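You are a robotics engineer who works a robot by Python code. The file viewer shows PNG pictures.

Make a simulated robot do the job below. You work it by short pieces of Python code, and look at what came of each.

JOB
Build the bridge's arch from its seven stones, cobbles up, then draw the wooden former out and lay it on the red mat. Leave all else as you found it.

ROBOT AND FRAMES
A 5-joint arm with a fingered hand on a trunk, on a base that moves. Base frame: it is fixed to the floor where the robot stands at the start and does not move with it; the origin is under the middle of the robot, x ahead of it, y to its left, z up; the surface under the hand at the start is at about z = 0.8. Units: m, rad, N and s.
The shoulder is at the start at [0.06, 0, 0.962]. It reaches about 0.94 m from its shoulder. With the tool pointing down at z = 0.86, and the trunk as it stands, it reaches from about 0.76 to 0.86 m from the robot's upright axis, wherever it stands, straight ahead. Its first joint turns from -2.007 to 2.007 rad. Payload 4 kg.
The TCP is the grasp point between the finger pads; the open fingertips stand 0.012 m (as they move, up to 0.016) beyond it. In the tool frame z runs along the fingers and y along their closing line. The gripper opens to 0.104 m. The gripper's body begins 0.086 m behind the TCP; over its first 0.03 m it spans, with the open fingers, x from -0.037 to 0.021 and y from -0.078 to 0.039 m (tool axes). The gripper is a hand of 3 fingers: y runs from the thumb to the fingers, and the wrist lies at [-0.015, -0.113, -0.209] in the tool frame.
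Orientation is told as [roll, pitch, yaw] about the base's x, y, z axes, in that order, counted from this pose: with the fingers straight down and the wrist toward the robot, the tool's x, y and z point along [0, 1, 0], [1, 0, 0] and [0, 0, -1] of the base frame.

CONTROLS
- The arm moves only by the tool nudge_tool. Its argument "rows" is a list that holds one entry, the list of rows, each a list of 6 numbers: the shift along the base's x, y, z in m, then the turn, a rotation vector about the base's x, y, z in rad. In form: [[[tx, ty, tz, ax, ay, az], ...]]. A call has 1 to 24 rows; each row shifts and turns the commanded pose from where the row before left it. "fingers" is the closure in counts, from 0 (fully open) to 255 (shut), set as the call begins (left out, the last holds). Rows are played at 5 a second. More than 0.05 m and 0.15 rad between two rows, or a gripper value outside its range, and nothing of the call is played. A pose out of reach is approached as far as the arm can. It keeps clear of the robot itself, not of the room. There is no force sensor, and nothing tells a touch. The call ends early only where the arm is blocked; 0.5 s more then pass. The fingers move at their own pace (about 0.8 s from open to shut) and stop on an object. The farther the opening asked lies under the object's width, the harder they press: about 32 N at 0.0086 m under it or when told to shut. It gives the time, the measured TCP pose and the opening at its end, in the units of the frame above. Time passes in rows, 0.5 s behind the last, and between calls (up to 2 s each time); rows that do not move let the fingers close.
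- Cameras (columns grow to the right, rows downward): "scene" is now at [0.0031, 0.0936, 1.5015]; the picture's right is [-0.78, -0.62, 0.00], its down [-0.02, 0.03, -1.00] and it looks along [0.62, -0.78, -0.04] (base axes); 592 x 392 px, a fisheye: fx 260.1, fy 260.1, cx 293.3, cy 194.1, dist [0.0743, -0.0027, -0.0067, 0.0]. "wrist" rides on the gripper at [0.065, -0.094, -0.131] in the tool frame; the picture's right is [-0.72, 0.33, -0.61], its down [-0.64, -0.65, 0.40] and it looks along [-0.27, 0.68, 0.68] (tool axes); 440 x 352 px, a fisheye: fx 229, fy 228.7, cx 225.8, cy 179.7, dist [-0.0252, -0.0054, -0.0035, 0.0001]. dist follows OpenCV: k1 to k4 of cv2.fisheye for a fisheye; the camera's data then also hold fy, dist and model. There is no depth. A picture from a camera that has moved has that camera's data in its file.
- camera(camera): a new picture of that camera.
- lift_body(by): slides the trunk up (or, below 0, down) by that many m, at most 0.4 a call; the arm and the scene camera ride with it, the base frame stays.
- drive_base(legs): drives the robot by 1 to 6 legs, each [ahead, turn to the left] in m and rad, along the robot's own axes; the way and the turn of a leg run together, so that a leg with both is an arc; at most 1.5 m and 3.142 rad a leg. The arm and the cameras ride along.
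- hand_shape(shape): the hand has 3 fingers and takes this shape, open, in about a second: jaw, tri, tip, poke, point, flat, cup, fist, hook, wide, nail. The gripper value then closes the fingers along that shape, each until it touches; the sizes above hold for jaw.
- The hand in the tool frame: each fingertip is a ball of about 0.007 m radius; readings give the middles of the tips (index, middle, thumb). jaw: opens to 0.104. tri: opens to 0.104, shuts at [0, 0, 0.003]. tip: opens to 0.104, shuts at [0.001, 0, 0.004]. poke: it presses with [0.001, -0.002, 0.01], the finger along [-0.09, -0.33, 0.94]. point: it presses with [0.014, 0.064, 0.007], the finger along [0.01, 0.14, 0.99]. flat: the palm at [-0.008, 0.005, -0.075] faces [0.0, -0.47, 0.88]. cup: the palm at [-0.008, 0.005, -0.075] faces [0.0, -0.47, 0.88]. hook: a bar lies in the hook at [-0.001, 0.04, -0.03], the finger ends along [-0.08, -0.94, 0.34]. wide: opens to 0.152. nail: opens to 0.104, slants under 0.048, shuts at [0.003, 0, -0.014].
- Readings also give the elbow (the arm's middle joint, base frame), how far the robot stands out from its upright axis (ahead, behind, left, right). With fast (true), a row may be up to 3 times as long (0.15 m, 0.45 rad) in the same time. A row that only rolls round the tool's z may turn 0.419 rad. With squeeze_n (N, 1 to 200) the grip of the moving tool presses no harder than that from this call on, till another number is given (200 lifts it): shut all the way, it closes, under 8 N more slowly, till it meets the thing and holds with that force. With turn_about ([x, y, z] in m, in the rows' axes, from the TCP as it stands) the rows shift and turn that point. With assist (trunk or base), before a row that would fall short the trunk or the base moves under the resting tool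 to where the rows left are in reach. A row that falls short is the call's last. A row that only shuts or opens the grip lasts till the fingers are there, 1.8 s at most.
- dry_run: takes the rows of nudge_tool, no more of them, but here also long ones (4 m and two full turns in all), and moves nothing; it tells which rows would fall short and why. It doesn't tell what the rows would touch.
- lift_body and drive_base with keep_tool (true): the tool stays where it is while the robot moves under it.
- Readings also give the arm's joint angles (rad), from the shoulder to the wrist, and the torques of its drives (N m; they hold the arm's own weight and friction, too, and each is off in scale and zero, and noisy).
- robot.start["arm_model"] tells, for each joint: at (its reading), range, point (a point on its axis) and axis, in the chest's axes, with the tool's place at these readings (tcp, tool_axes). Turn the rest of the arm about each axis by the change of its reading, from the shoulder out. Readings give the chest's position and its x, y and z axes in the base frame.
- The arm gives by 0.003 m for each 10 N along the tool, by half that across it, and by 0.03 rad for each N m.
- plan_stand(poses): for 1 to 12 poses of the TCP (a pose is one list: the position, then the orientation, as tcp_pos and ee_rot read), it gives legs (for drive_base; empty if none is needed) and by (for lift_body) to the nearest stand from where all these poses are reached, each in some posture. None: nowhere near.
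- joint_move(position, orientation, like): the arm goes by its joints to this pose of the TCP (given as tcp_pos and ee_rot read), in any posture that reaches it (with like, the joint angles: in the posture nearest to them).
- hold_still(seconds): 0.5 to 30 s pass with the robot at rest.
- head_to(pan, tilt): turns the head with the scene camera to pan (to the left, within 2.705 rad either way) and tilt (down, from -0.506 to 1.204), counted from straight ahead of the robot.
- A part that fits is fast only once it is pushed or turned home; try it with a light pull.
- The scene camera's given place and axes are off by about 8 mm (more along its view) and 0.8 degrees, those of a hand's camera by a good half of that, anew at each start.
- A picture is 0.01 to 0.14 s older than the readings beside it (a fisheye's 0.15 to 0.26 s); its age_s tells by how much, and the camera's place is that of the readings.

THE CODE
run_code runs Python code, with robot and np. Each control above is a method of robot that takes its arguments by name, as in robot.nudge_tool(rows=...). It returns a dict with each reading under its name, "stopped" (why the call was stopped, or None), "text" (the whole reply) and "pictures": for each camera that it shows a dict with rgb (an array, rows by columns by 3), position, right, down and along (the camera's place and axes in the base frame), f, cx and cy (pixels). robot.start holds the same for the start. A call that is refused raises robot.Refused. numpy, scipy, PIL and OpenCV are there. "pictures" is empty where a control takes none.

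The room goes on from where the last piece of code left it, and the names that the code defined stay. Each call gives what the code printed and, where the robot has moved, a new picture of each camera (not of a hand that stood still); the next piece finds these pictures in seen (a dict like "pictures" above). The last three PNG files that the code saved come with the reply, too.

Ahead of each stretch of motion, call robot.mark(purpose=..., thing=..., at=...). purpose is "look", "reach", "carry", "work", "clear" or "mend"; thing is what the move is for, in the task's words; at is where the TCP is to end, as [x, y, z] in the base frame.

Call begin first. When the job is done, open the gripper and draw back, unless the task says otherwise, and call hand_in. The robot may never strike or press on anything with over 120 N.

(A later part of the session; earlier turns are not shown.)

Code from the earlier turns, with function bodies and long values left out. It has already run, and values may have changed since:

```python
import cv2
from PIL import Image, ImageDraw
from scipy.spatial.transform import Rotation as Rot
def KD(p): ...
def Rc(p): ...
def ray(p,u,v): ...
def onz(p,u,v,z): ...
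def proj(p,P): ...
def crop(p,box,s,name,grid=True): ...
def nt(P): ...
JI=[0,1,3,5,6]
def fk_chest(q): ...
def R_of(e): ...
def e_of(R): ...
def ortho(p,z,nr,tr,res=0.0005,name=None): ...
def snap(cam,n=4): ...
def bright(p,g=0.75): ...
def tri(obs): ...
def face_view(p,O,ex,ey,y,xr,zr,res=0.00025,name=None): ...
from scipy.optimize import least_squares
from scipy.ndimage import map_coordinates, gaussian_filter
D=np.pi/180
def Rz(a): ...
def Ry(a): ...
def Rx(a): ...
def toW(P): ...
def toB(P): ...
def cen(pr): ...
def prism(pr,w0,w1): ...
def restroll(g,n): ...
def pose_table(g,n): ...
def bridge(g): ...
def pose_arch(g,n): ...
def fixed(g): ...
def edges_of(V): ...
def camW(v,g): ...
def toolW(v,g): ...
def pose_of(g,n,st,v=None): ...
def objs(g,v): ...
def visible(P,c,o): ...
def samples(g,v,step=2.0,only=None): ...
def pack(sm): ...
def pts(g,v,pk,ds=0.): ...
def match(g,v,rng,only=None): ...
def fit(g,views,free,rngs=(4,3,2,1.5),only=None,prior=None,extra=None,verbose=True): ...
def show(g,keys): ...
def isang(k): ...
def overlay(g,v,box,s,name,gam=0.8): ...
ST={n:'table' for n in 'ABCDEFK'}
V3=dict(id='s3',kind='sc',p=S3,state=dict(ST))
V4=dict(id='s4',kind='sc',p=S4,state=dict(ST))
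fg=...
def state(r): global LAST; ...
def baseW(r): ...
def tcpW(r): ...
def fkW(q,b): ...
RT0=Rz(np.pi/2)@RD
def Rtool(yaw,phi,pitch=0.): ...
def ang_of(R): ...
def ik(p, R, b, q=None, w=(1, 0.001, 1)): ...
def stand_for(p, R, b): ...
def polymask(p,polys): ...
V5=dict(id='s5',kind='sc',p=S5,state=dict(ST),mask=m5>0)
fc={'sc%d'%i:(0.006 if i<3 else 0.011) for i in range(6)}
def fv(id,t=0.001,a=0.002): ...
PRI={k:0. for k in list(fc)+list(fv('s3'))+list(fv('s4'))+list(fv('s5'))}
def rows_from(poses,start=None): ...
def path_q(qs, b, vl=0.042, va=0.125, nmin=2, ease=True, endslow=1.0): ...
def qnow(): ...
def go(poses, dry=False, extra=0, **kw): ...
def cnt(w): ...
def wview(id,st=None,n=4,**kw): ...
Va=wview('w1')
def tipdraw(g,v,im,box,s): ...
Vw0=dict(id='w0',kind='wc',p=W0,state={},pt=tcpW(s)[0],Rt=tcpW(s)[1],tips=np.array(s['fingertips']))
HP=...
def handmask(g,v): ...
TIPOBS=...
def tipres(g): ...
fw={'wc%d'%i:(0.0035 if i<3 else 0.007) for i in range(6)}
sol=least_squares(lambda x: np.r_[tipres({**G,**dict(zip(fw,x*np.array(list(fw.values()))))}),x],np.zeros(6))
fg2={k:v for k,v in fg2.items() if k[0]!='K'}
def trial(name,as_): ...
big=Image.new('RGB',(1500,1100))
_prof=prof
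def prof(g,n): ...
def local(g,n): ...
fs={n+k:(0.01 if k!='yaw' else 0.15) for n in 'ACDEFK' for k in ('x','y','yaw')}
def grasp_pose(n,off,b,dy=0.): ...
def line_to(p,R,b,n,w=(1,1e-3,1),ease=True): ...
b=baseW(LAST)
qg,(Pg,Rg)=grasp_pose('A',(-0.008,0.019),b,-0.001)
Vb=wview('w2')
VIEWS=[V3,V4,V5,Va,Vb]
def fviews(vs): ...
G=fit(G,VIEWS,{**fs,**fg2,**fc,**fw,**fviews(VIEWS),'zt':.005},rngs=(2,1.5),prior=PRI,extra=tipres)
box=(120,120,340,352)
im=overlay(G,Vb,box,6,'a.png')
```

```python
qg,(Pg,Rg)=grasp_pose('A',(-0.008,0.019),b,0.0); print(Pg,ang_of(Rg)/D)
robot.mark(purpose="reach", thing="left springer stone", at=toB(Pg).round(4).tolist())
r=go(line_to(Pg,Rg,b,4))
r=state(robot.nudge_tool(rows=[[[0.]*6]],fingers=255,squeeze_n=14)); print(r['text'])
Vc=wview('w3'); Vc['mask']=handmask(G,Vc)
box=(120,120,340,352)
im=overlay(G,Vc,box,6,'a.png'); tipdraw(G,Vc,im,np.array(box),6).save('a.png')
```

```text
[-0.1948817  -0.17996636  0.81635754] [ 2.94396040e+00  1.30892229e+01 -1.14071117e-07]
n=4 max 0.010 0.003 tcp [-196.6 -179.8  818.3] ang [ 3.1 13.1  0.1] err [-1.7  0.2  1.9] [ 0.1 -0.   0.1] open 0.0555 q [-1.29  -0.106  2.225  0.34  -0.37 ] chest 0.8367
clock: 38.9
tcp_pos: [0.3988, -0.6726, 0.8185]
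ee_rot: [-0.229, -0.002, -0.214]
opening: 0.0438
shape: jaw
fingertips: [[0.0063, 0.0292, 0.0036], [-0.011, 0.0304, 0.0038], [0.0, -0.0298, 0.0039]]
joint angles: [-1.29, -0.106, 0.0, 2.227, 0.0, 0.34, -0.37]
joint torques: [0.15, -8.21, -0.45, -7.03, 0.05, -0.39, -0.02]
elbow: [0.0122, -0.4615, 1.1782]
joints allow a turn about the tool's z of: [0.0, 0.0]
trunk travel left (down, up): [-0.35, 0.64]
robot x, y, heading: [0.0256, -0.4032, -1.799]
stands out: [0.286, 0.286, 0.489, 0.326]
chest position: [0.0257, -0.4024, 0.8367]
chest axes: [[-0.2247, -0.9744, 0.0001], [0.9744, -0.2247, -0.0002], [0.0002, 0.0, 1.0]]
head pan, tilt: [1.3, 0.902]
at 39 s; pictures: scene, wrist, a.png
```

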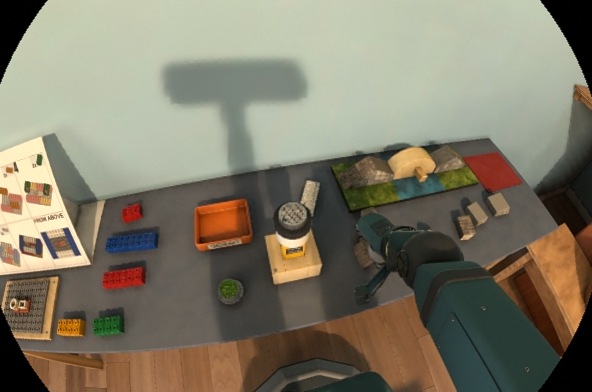

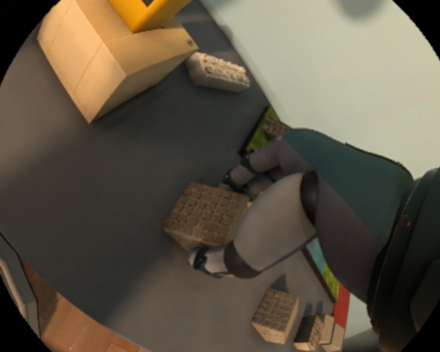

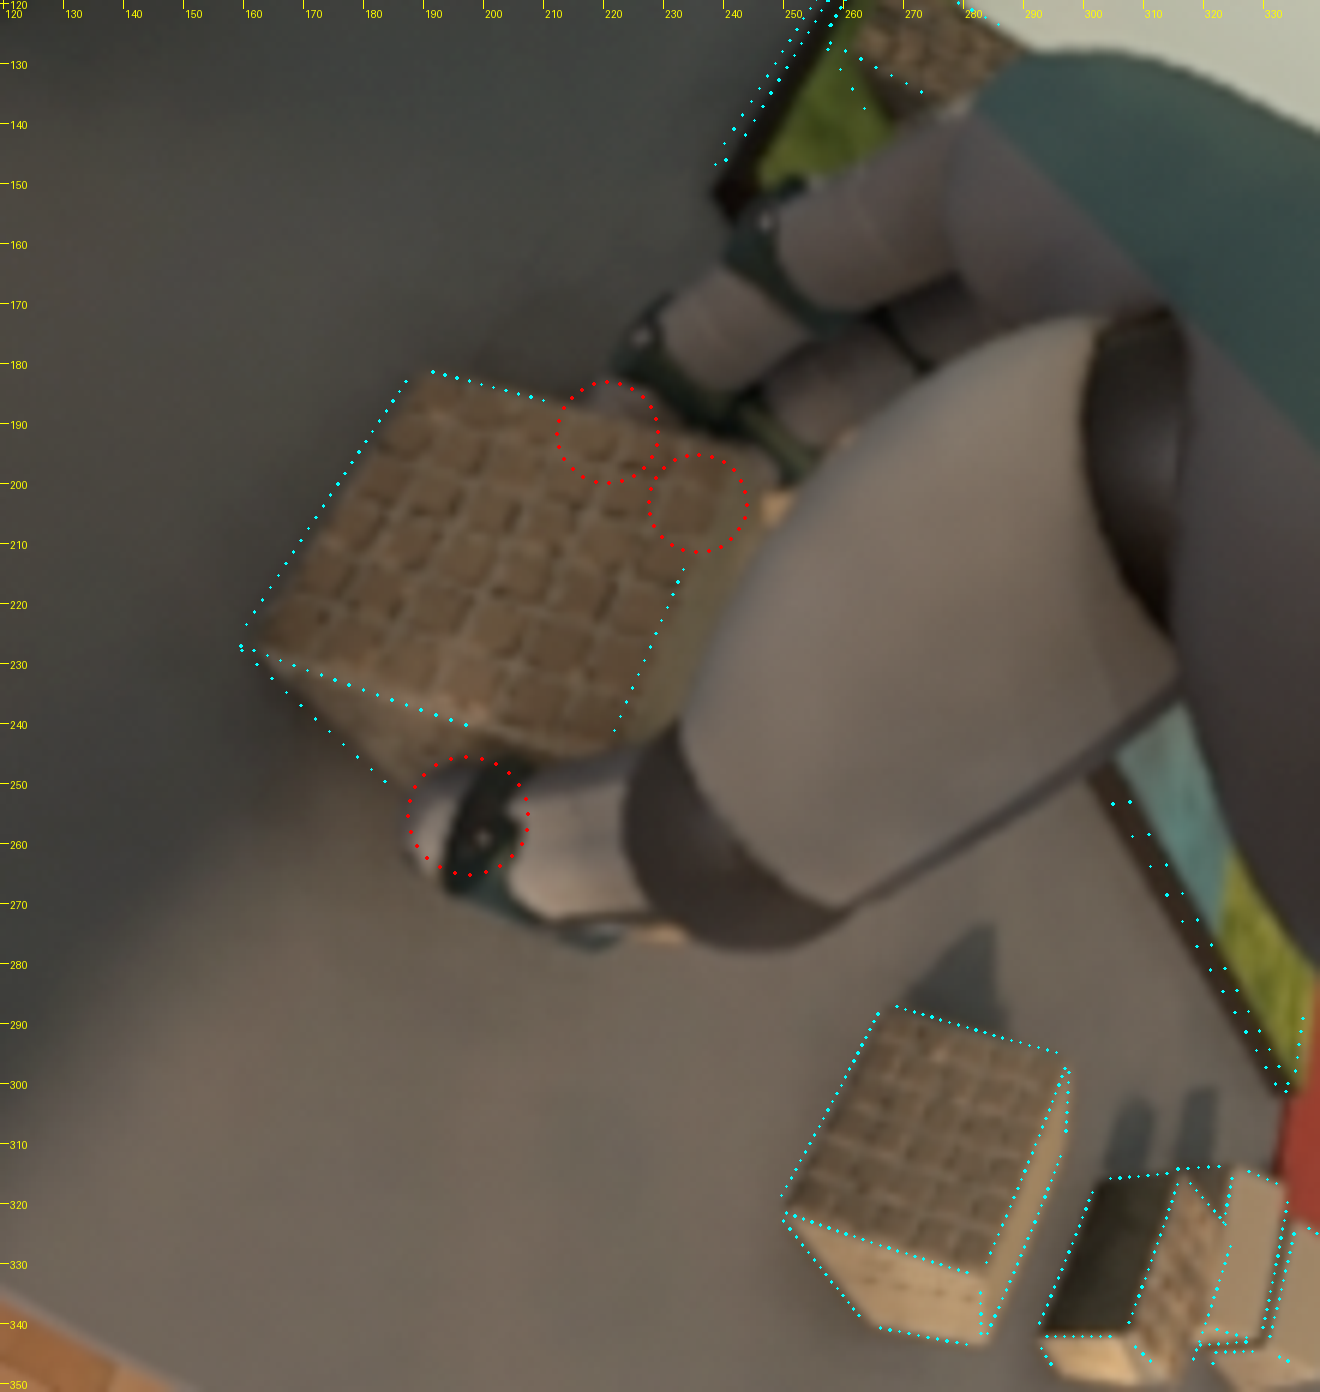

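```python
def init_hand(n,tag='hand'):
    R,t=pose_table(G,n); pt,Rt=tcpW(LAST)
    d=np.r_[Rt.T@(t-pt),Rot.from_matrix((Rt@RT0.T).T@R).as_rotvec()]
    for i in range(6): G[n+tag+'%d'%i]=d[i]
    ST[n]=tag
def fh(n,tag='hand',t=0.003,a=0.05): return {n+tag+'%d'%i:(t if i<3 else a) for i in range(6)}
def inhand(n,tag='hand'):
    d=np.array([G[n+tag+'%d'%i] for i in range(6)]); return d[:3],RT0.T@Rot.from_rotvec(d[3:]).as_matrix()
def tool_for(n,R,t,tag='hand'):
    o,Rh=inhand(n,tag); Rt=R@Rh.T; return t-Rt@o,Rt
init_hand('A'); show(G,fh('A'))
Vc['state']=dict(ST)
Rp,tp=pose_arch(G,'A'); pp,Rpp=tool_for('A',Rp,tp)
robot.mark(purpose="carry", thing="left springer stone", at=toB(pp).round(4).tolist())
p0,R0=fkW(qnow(),b)
r=go(line_to(p0+[0,-0.002,0.075],R0,b,5))
Vd=wview('w4'); Vd['mask']=handmask(G,Vd)
G=fit(G,[Vd],{**fh('A'),**fv('w4',0.001,0.002)},rngs=(4,3,2,1.5)); show(G,fh('A')); show(G,fv('w4'))
box=(120,120,340,352)
im=overlay(G,Vd,box,6,'a.png')
```

```text
Ahand0=-8.2(0.0)  Ahand1=-0.4(0.0)  Ahand2=8.6(0.0)  Ahand3=-0.2(0.0)  Ahand4=-14.1(0.0)  Ahand5=-0.1(0.0)
n=5 max 0.018 0.001 tcp [-193.7 -181.7  891.9] ang [ 2.9 13.2  0.1] err [ 0.8  0.  -0.7] [ 0.  -0.  -0.1] open 0.0433 q [-1.285 -0.185  2.082  0.564 -0.374] chest 0.8367
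rms 0.455 451
Ahand0=-7.5(0.4)  Ahand1=1.6(1.0)  Ahand2=6.9(1.9)  Ahand3=2.3(0.8)  Ahand4=-13.8(1.7)  Ahand5=0.8(0.8)
w4_0=-0.1(0.4)  w4_1=-0.2(0.4)  w4_2=0.3(0.4)  w4_3=-0.0(0.1)  w4_4=-0.0(0.1)  w4_5=-0.0(0.1)
at 41 s; pictures: scene, wrist, a.png
```

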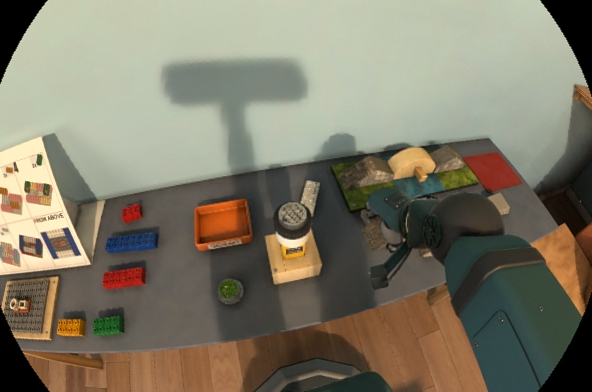

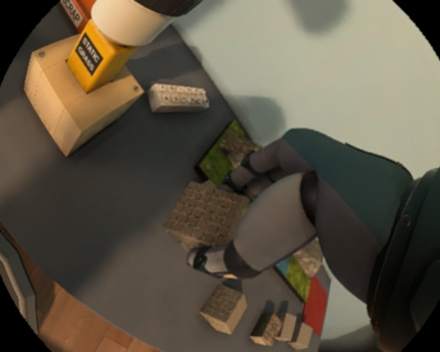

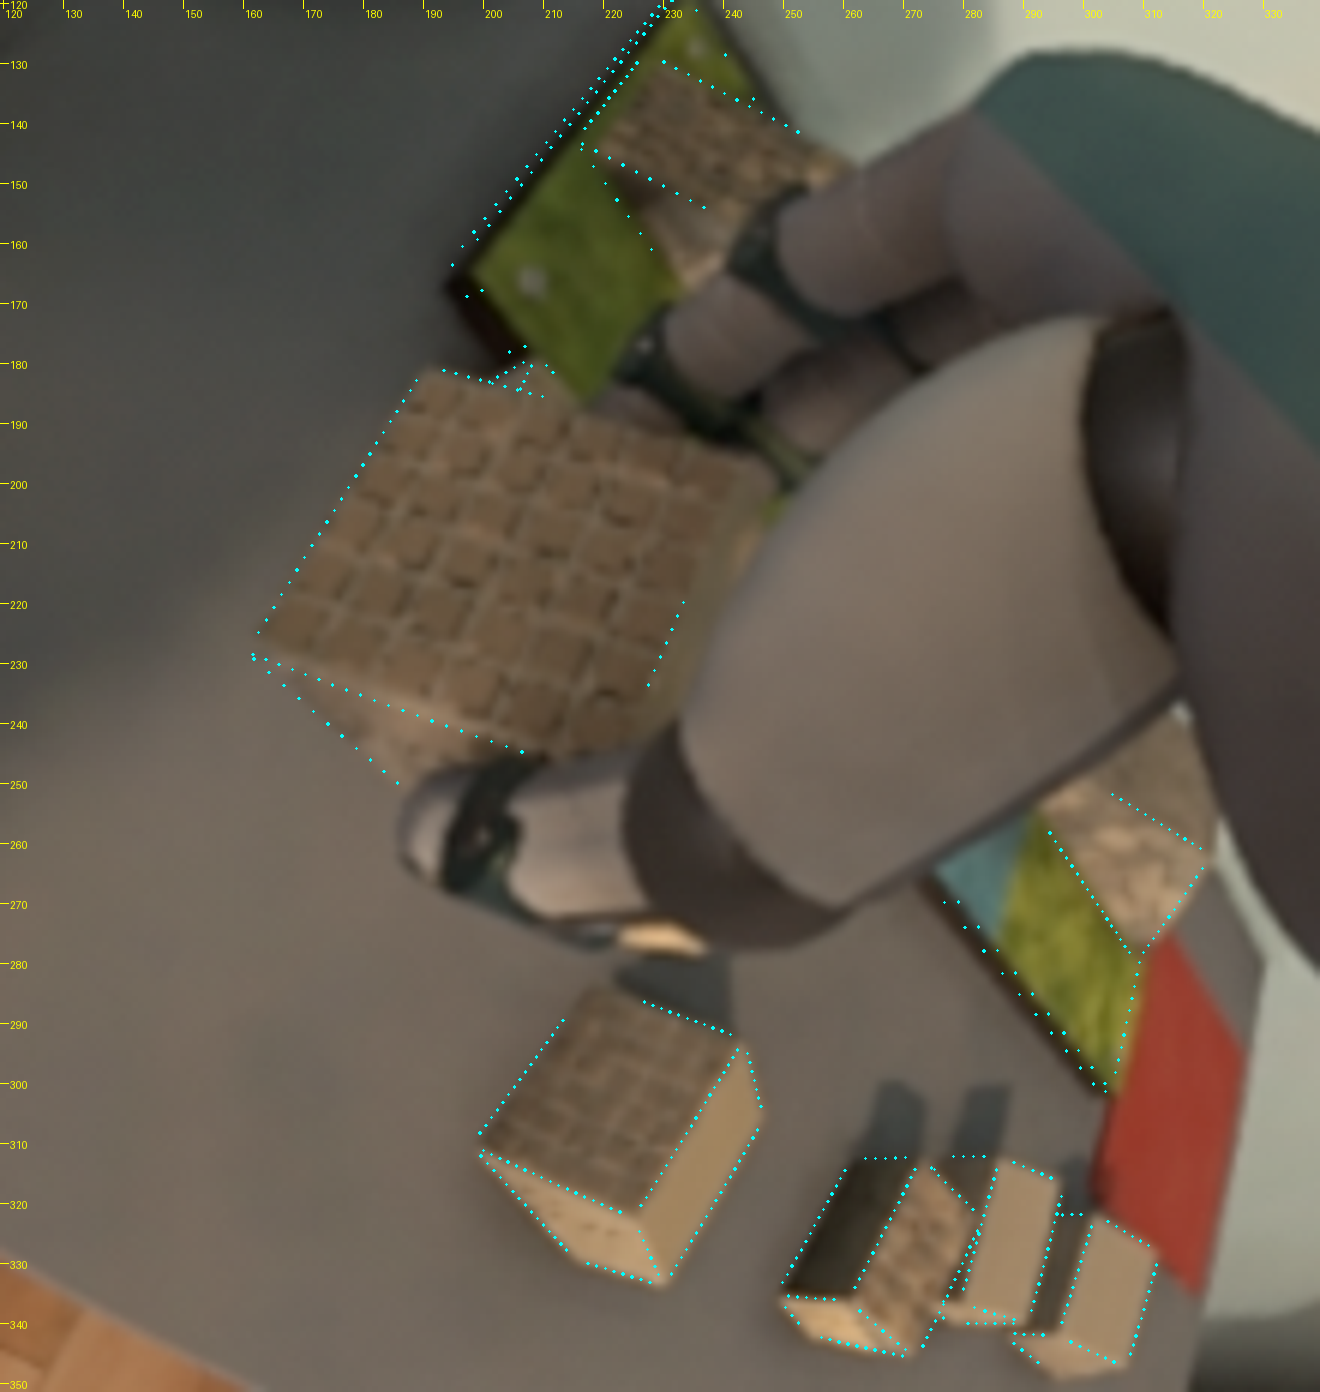

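```python
g=dict(G); g.update(hb=0.009,he=0.001,xe=0.2,bw=0.206,by=G['by']-0.003,bb=0.06)
VIEWS=[V3,V4,V5,Va,Vb,Vd]
for v in VIEWS: v['skip']=()
fb={k:fg[k] for k in ('bx','by','byaw','R','zc','th','L0','L1','L2','L3','W','Wa','xe','he','Rf','Wf','fx','fy','xf','bw','bf','bb','hw','hz0','hz1','hl','hb')}
G=fit(g,VIEWS,{**fs,**fb,**fc,**fw,**fviews(VIEWS),**fh('A'),'zt':.005},rngs=(2,1.5,1.5),prior=PRI,extra=tipres)
show(G,list(fb)+['zt']); show(G,fs); show(G,fw); show(G,fh('A'))
overlay(G,V4,(215,145,410,230),8,'a.png')
A_=Vc['p']['rgb'].astype(float); B_=Vd['p']['rgb'].astype(float)
gA=cv2.cvtColor(Vc['p']['rgb'],cv2.COLOR_RGB2GRAY); gB=cv2.cvtColor(Vd['p']['rgb'],cv2.COLOR_RGB2GRAY)
P0=np.array([[190,195],[180,220],[215,205],[205,230],[222,225]],np.float32)
nrm=lambda g_:np.clip(128+4*(g_.astype(float)-gaussian_filter(g_.astype(float),4)),0,255).astype(np.uint8)
P1,st_,_=cv2.calcOpticalFlowPyrLK(nrm(gA),nrm(gB),P0,None,winSize=(15,15),maxLevel=0); print((P1-P0).round(2))
overlay(G,Vd,(150,110,340,310),6,'b.png')
Rp,tp=pose_arch(G,'A'); pp,Rpp=tool_for('A',Rp,tp); print(pp,ang_of(Rpp)/D)
print(stand_for(pp,Rpp,baseW(LAST)))
```

```text
rms 0.362 3514
bx=4.0(1.4)  by=16.3(1.5)  byaw=0.4(0.2)  R=75.5(0.6)  zc=-10.9(0.8)  th=62.8(0.4)  L0=65.6(0.3)  L1=44.4(0.3)  L2=32.6(0.3)  L3=24.7(0.3)  W=49.8(0.2)  Wa=50.1(0.4)  xe=200.4(0.8)  he=0.8(0.4)  Rf=75.2(0.7)  Wf=43.7(0.5)  fx=-1.1(0.3)  fy=0.1(0.4)  xf=66.0(0.4)  bw=206.1(0.8)  bf=-85.4(0.4)  bb=61.0(0.6)  hw=9.1(0.4)  hz0=20.4(1.4)  hz1=37.1(0.8)  hl=35.3(0.8)  hb=10.9(0.2)  zt=796.4(1.1)
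Ax=-186.3(0.7)  Ay=-178.2(0.8)  Ayaw=3.0(0.3)  Cx=-55.1(1.0)  Cy=-197.2(0.9)  Cyaw=-12.5(0.4)  Dx=55.7(1.4)  Dy=-185.3(1.2)  Dyaw=-13.9(0.6)  Ex=118.6(1.6)  Ey=-160.7(1.3)  Eyaw=4.1(0.8)  Fx=214.0(2.0)  Fy=-153.8(1.6)  Fyaw=-3.2(0.7)  Kx=-165.4(0.8)  Ky=-106.7(1.0)  Kyaw=7.6(0.6)
wc0=5.0(0.4)  wc1=0.5(0.6)  wc2=-0.4(1.0)  wc3=0.1(0.2)  wc4=-0.1(0.1)  wc5=-0.2(0.1)
Ahand0=-7.8(0.6)  Ahand1=2.0(1.1)  Ahand2=7.1(1.9)  Ahand3=3.0(0.8)  Ahand4=-14.5(1.7)  Ahand5=1.0(0.8)
[[0.   0.24]
 [0.29 0.06]
 [0.05 0.86]
 [0.49 1.44]
 [0.49 0.97]]
[-0.08687202  0.01421576  0.86569708] [ -0.95176394 -14.46571261  -3.14899948]
(np.float64(0.4562408710765757), array([ 0.09729202, -0.59291696,  0.03979633,  0.8367    ]), array([-1.87101924,  0.44632306,  0.        ,  1.38889618,  0.        ,
        0.66991992,  0.43378843]), np.float64(1.1081031629088924e-11), array([-6.66600529e-10, -3.64149124e-05,  7.89213271e-11]))
at 41 s; pictures: a.png, b.png
```

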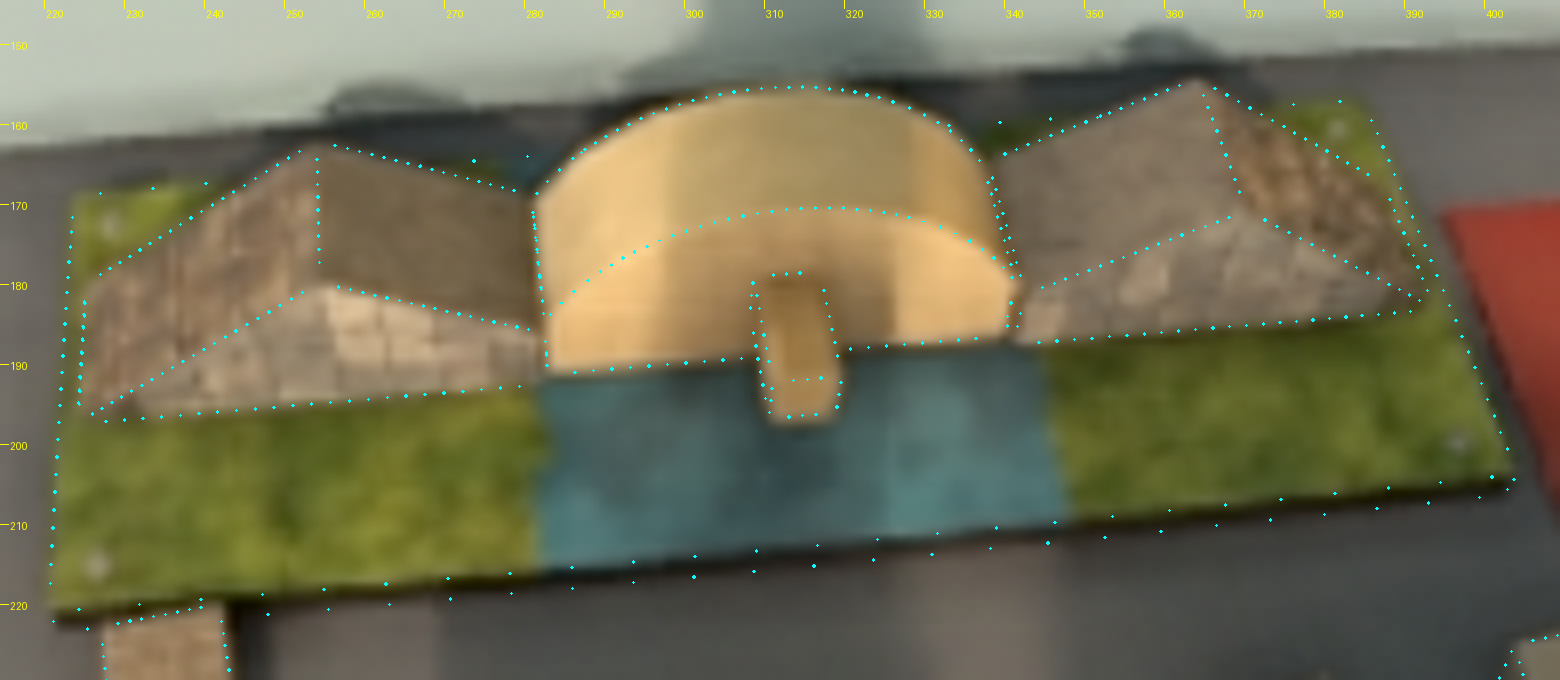

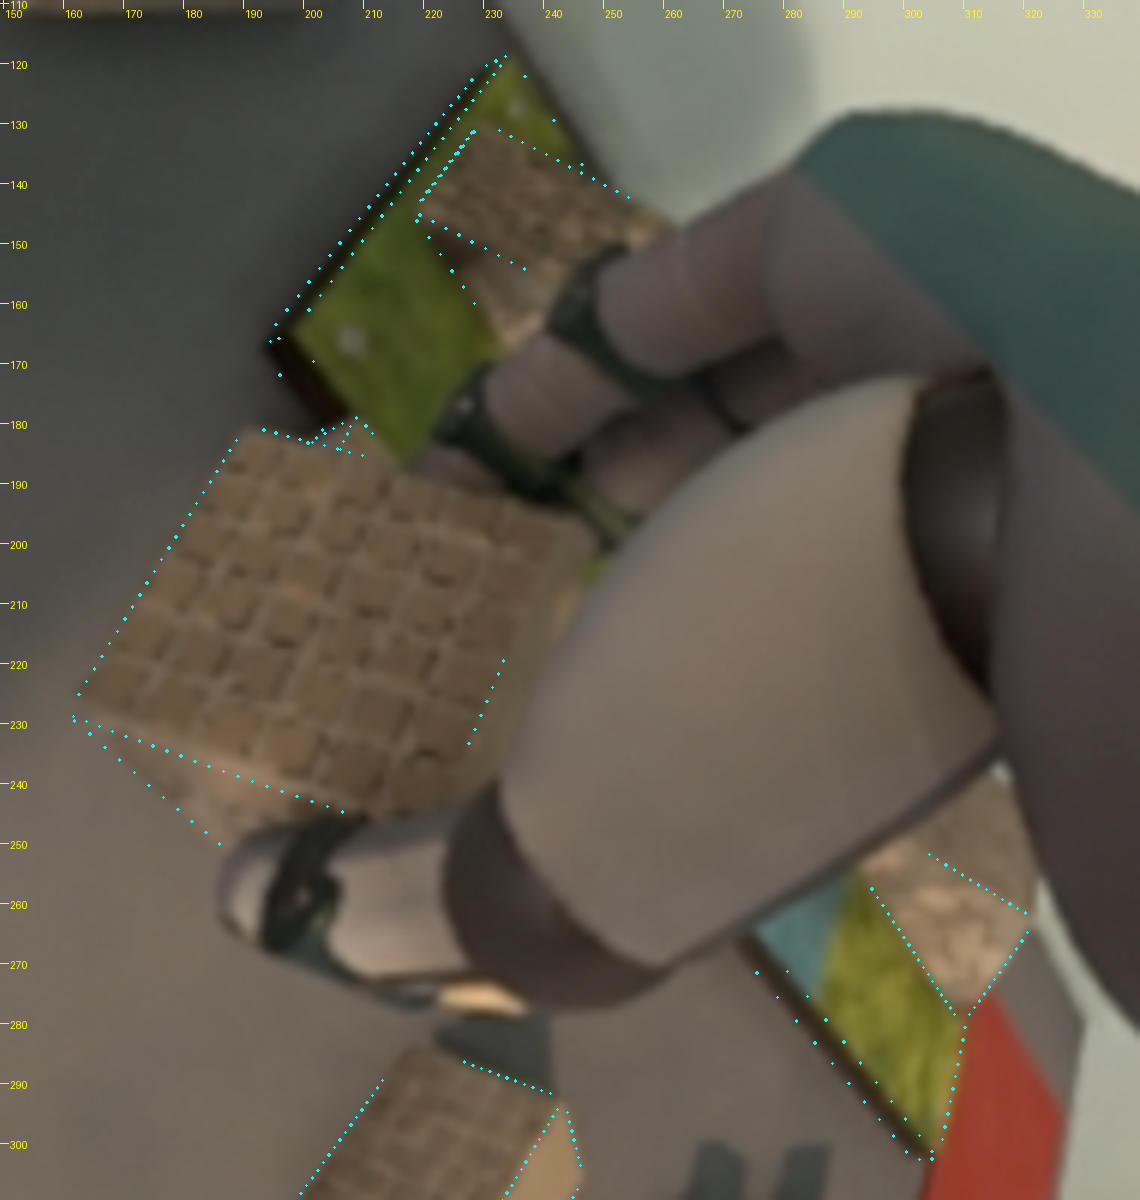

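```python
HG=[(215.5,187.5),(221,183),(222,177),(231,168),(240,163),(242,155),(250,149),(280,136),(290,126),(305,126),(345,140),(400,160),(440,165),(440,352),(378,352),(366,305),(330,280),(316,236),(272,265),(262,272),(250,278),(240,278),(234,273),(223,273),(217,279),(205,276),(193,269),(186,263),(186,255),(192,248),(208,245),(222,243),(232,240),(237,222),(243,211),(250,200),(246,194),(232,190)]
def gripmask():
    m=np.zeros((352,440),np.uint8); cv2.fillPoly(m,[np.array(HG).round().astype(np.int32)],1); m=cv2.dilate(m,np.ones((3,3),np.uint8))
    yy,xx=np.mgrid[:352,:440]; m[np.hypot(xx-225.8,yy-179.7)>238]=1
    return m>0
GM=gripmask(); Vd['mask']=GM
G=fit(G,[Vd],fh('A'),rngs=(2,1.5,1.5),only=['A']); show(G,fh('A'))
Rp,tp=pose_arch(G,'A'); pp,Rpp=tool_for('A',Rp,tp); print(pp,ang_of(Rpp)/D)
d,bb_,q,e,rv=stand_for(pp,Rpp,baseW(LAST)); print(d,q)
robot.mark(purpose="carry", thing="left springer stone", at=toB(pp).round(4).tolist())
r=state(robot.drive_base(legs=[[round(float(d),3),0]])); b=baseW(r); print(b,r['stopped'],r['opening'])
Ve=wview('w5',mask=GM)
qp,e,rv=ik(pp,Rpp,b,q); print(qp,e,rv/D)
qh,_,_=ik(pp+[-0.002,0,0.03],Rpp,b,qp)
qm,_,_=ik(np.array([0.03,-0.07,0.945]),Rtool(0,-8*D),b,qp,w=(1,1e-3,0.3))
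qh2,_,_=ik(pp+[0.0,-0.004,0.06],Rpp,b,qp)
ps=path_q([qnow(),qm,qh2,qh],b,vl=0.038,va=0.11); print(np.array([p for p,_ in ps]).round(3)); go(ps,dry=True)
```

```text
rms 0.215 94
Ahand0=-7.9(0.4)  Ahand1=2.4(0.9)  Ahand2=6.7(1.7)  Ahand3=3.4(0.8)  Ahand4=-15.4(1.5)  Ahand5=1.5(0.7)
[-0.08696373  0.0139519   0.86541716] [ -1.62450902 -15.38075354  -3.6704757 ]
0.4672307989501637 [-1.88614741  0.45707303  0.          1.37405754  0.          0.67643163
  0.46425814]
[ 0.10081753 -0.59183007  0.04279633  0.8364    ] None 0.0429
[-1.87333932  0.44801607  0.          1.38535067  0.          0.67705219
  0.45147668] 1.082950311099609e-11 [-2.78719221e-07 -4.65278157e-01  3.31912497e-07]
[[ 0.246 -0.155  0.896]
 [ 0.211 -0.144  0.904]
 [ 0.177 -0.131  0.912]
 [ 0.142 -0.118  0.92 ]
 [ 0.108 -0.104  0.928]
 [ 0.075 -0.089  0.936]
 [ 0.041 -0.075  0.943]
 [ 0.008 -0.057  0.949]
 [-0.023 -0.036  0.952]
 [-0.053 -0.014  0.949]
 [-0.082  0.006  0.936]
 [-0.088  0.013  0.909]
 [-0.089  0.014  0.895]]
n=13 max 0.038 0.065 would fall short: row 10, 11, 12 (row 10: the arm would meet the robot's body; short by 0.011 m and 0.0 rad; the last pose is in reach with the trunk moved by 0.35 m; with assist the robot looks for a place from which the rows are in reach)
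fingertips at the last pose, as now bent (base frame): [[0.587, -0.828, 0.892], [0.582, -0.844, 0.887], [0.527, -0.817, 0.895]]
at 43 s; pictures: scene, wrist
```

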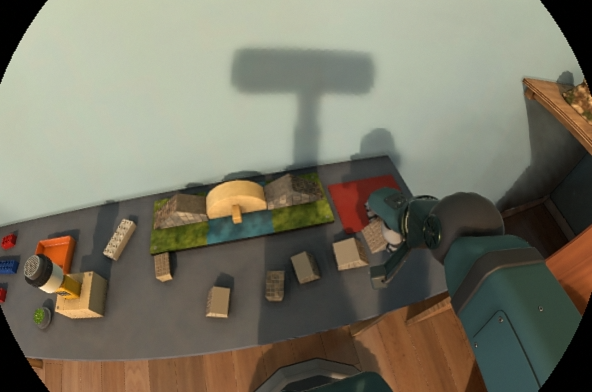

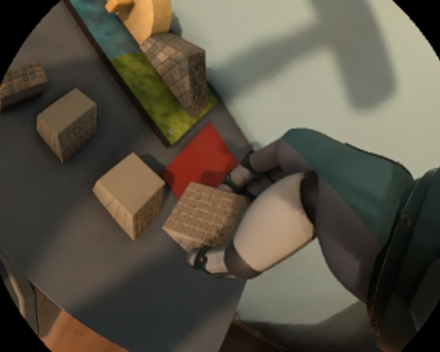

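```python
def dry(ps,dz=0):
    rows=rows_from([(p-[0,0,dz],R) for p,R in ps]); return robot.dry_run(rows=[rows[:24]])['text'].split('\nfingertips')[0]
for dz in (0.03,0.06,0.1,0.15,0.2,0.3):
    print(dz,dry(ps+[fkW(qp,b)],dz))
S7=seen['scene']
crop(bright(S7),(320,170,440,300),8,'a.png')
```

```text
0.03 would fall short: row 10, 11, 12, 14 (row 10: the arm would meet the robot's body; short by 0.011 m and 0.0 rad; the last pose is in reach with the trunk moved by 0.25 m; with assist the robot looks for a place from which the rows are in reach)
0.06 would fall short: row 10, 11, 12, 13, 14 (row 10: the arm would meet the robot's body; short by 0.011 m and 0.0 rad; the last pose is in reach with the trunk moved by 0.25 m; with assist the robot looks for a place from which the rows are in reach)
0.1 would fall short: row 10, 11, 12, 13, 14 (row 10: the arm would meet the robot's body; short by 0.019 m and 0.017 rad; the last pose is in reach with the trunk moved by 0.2 m; with assist the robot looks for a place from which the rows are in reach)
0.15 would fall short: row 10, 11, 12, 13, 14 (row 10: the arm would meet the robot's body; short by 0.032 m and 0.017 rad; the last pose is in reach with the trunk moved by 0.15 m; with assist the robot looks for a place from which the rows are in reach)
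0.2 would fall short: row 10, 11, 12, 13, 14 (row 10: the arm would meet the robot's body; short by 0.038 m and 0.035 rad; the last pose is in reach with the trunk moved by 0.1 m; with assist the robot looks for a place from which the rows are in reach)
0.3 would fall short: row 10, 11, 12, 13, 14 (row 10: the arm would meet the robot's body; short by 0.038 m and 0.035 rad; another posture of the arm reaches the last pose; with assist the robot looks for a place from which the rows are in reach)
at 43 s; pictures: scene, wrist, a.png
```

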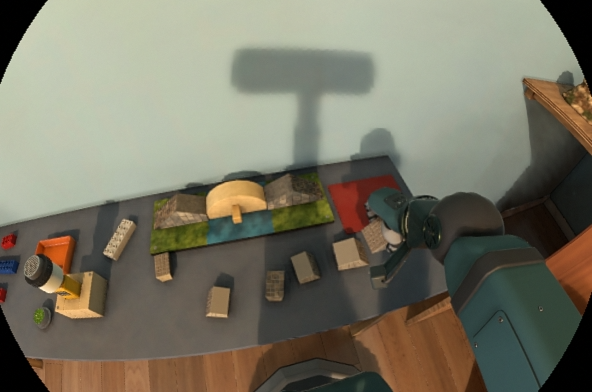

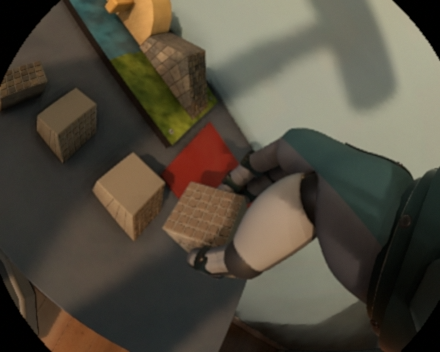

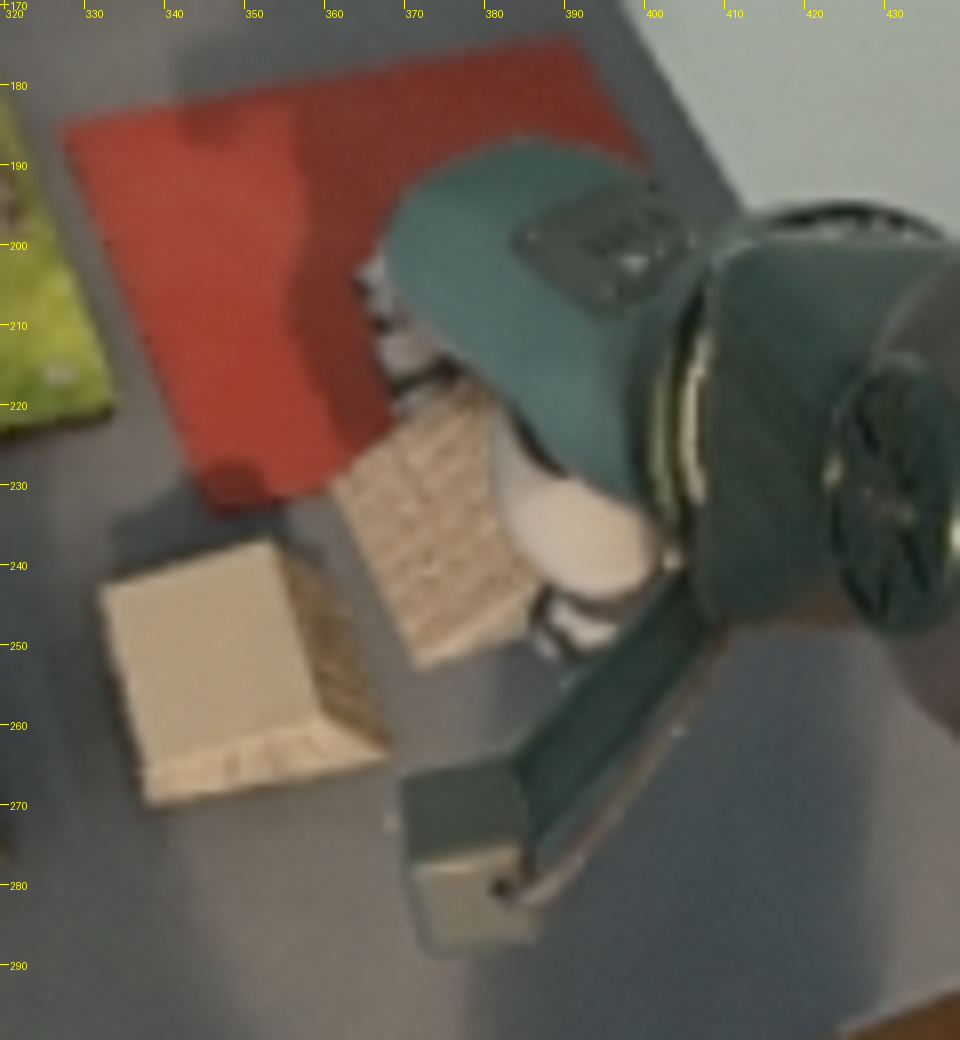

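```python
for base_q in (qp,qh2,qnow()):
    qq=base_q.copy(); qq[0]=-1.6
    pre=path_q([qnow(),qq],b,vl=0.3,va=0.6,ease=False)
    a1=np.arange(-1.62,-1.95,-0.02); seq=[]
    for a_ in a1: qq=qq.copy(); qq[0]=a_; seq.append(fkW(qq,b))
    print(base_q[JI].round(2),len(pre),dry(pre+seq)[:170])
```

```text
[-1.87  0.45  1.39  0.68  0.45] 2 would fall short: row 13, 14, 15, 16, 17, 18, 19 (row 13: the arm would meet the robot's body; short by 0.01 m and 0.017 rad; the last pose is in reach with the trunk mov
[-1.88  0.42  1.26  0.83  0.45] 2 would fall short: row 13, 14, 15, 16, 17, 18, 19 (row 13: the arm would meet the robot's body; short by 0.01 m and 0.017 rad; the last pose is in reach with the trunk mov
[-1.29 -0.18  2.08  0.56 -0.37] 2 would fall short: row 15, 16, 17, 18, 19 (row 15: the arm would meet the robot's body; short by 0.004 m and 0.017 rad; the last pose is in reach with the trunk moved by 0
at 43 s; pictures: scene, wrist
```

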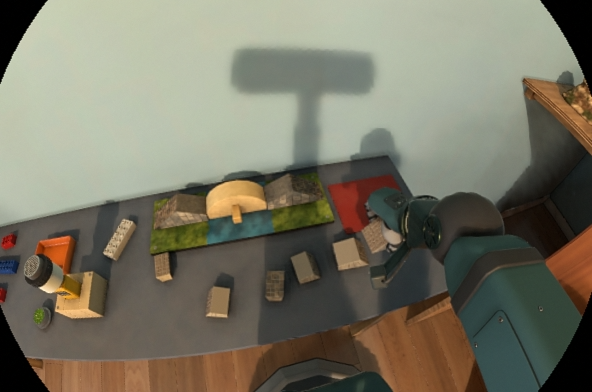

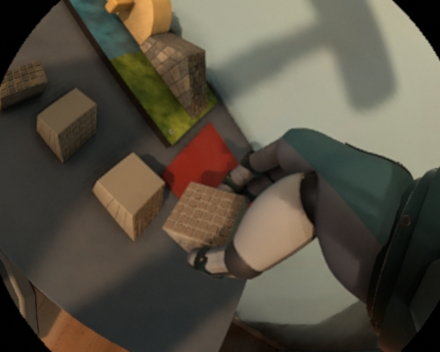

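```python
V7=dict(id='s7',kind='sc',p=S7,state=dict(ST),pt=Ve['pt'],Rt=Ve['Rt'])
V7['mask']=polymask(S7,[[(362,203),(370,190),(385,185),(410,194),(460,188),(591,270),(591,391),(465,391),(425,250),(408,250),(388,290),(368,290),(368,265),(383,263),(390,254),(384,250),(385,241),(379,230),(379,220),(367,222)]])
VIEWS=[V3,V4,V5,V7,Va,Vb,Vd,Ve]
G=fit(G,[V7,Ve],{**fv('s7',0.002,0.003),**fv('w5',0.002,0.003)},rngs=(3,2)); show(G,fv('s7')); show(G,fv('w5'))
G=fit(G,VIEWS,{**fs,**fb,**fc,**fw,**fviews(VIEWS),**fh('A'),'zt':.005},rngs=(1.5,1.5),prior=PRI,extra=tipres)
show(G,list(fb)+['zt']); show(G,fs); show(G,fw); show(G,fh('A'))
Rp,tp=pose_arch(G,'A'); pp,Rpp=tool_for('A',Rp,tp); print(pp,ang_of(Rpp)/D)
b2=b.copy(); b2[2]+=0.17; print(stand_for(pp,Rpp,b2))
overlay(G,Ve,(0,0,280,280),5,'a.png')
```

```text
rms 0.539 1430
s7_0=-4.4(0.8)  s7_1=-0.9(0.8)  s7_2=0.3(0.6)  s7_3=0.1(0.1)  s7_4=0.0(0.1)  s7_5=-0.0(0.0)
w5_0=-3.9(0.5)  w5_1=-0.1(0.2)  w5_2=-1.0(0.4)  w5_3=0.3(0.1)  w5_4=0.0(0.1)  w5_5=0.0(0.1)
rms 0.371 4963
bx=6.4(0.7)  by=18.9(0.9)  byaw=0.4(0.1)  R=75.1(0.3)  zc=-10.1(0.6)  th=63.3(0.3)  L0=66.4(0.2)  L1=44.8(0.1)  L2=32.4(0.2)  L3=24.8(0.2)  W=50.5(0.1)  Wa=50.7(0.3)  xe=201.8(0.4)  he=1.0(0.4)  Rf=75.4(0.5)  Wf=43.7(0.4)  fx=-0.9(0.2)  fy=-0.2(0.3)  xf=66.1(0.3)  bw=207.7(0.4)  bf=-86.2(0.3)  bb=61.3(0.5)  hw=8.9(0.3)  hz0=20.2(0.7)  hz1=37.0(0.7)  hl=36.4(0.6)  hb=11.3(0.2)  zt=794.7(0.9)
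Ax=-185.4(0.6)  Ay=-177.2(0.7)  Ayaw=2.9(0.2)  Cx=-52.9(0.7)  Cy=-196.5(0.7)  Cyaw=-12.7(0.3)  Dx=58.9(0.7)  Dy=-184.6(0.7)  Dyaw=-14.2(0.5)  Ex=122.9(0.7)  Ey=-159.7(0.7)  Eyaw=4.6(0.3)  Fx=219.0(0.8)  Fy=-152.9(0.8)  Fyaw=-3.8(0.3)  Kx=-164.2(0.6)  Ky=-104.9(0.8)  Kyaw=7.4(0.5)
wc0=4.9(0.4)  wc1=0.5(0.5)  wc2=-0.7(1.0)  wc3=0.2(0.1)  wc4=-0.1(0.1)  wc5=-0.1(0.1)
Ahand0=-9.0(0.5)  Ahand1=3.4(0.9)  Ahand2=7.5(1.6)  Ahand3=3.2(0.6)  Ahand4=-16.3(1.3)  Ahand5=1.1(0.4)
[-0.08573435  0.01552196  0.86528122] [ -1.27544975 -16.28519662  -3.49558347]
(np.float64(0.022023747979831587), array([ 0.12234452, -0.58717879,  0.21279633,  0.8364    ]), array([-1.73656808,  0.42478046,  0.        ,  1.42641513,  0.        ,
        0.64761404,  0.48687703]), np.float64(6.748614746007251e-13), array([-4.51784398e-11,  3.76485955e-06,  1.23318579e-12]))
at 43 s; pictures: a.png
```

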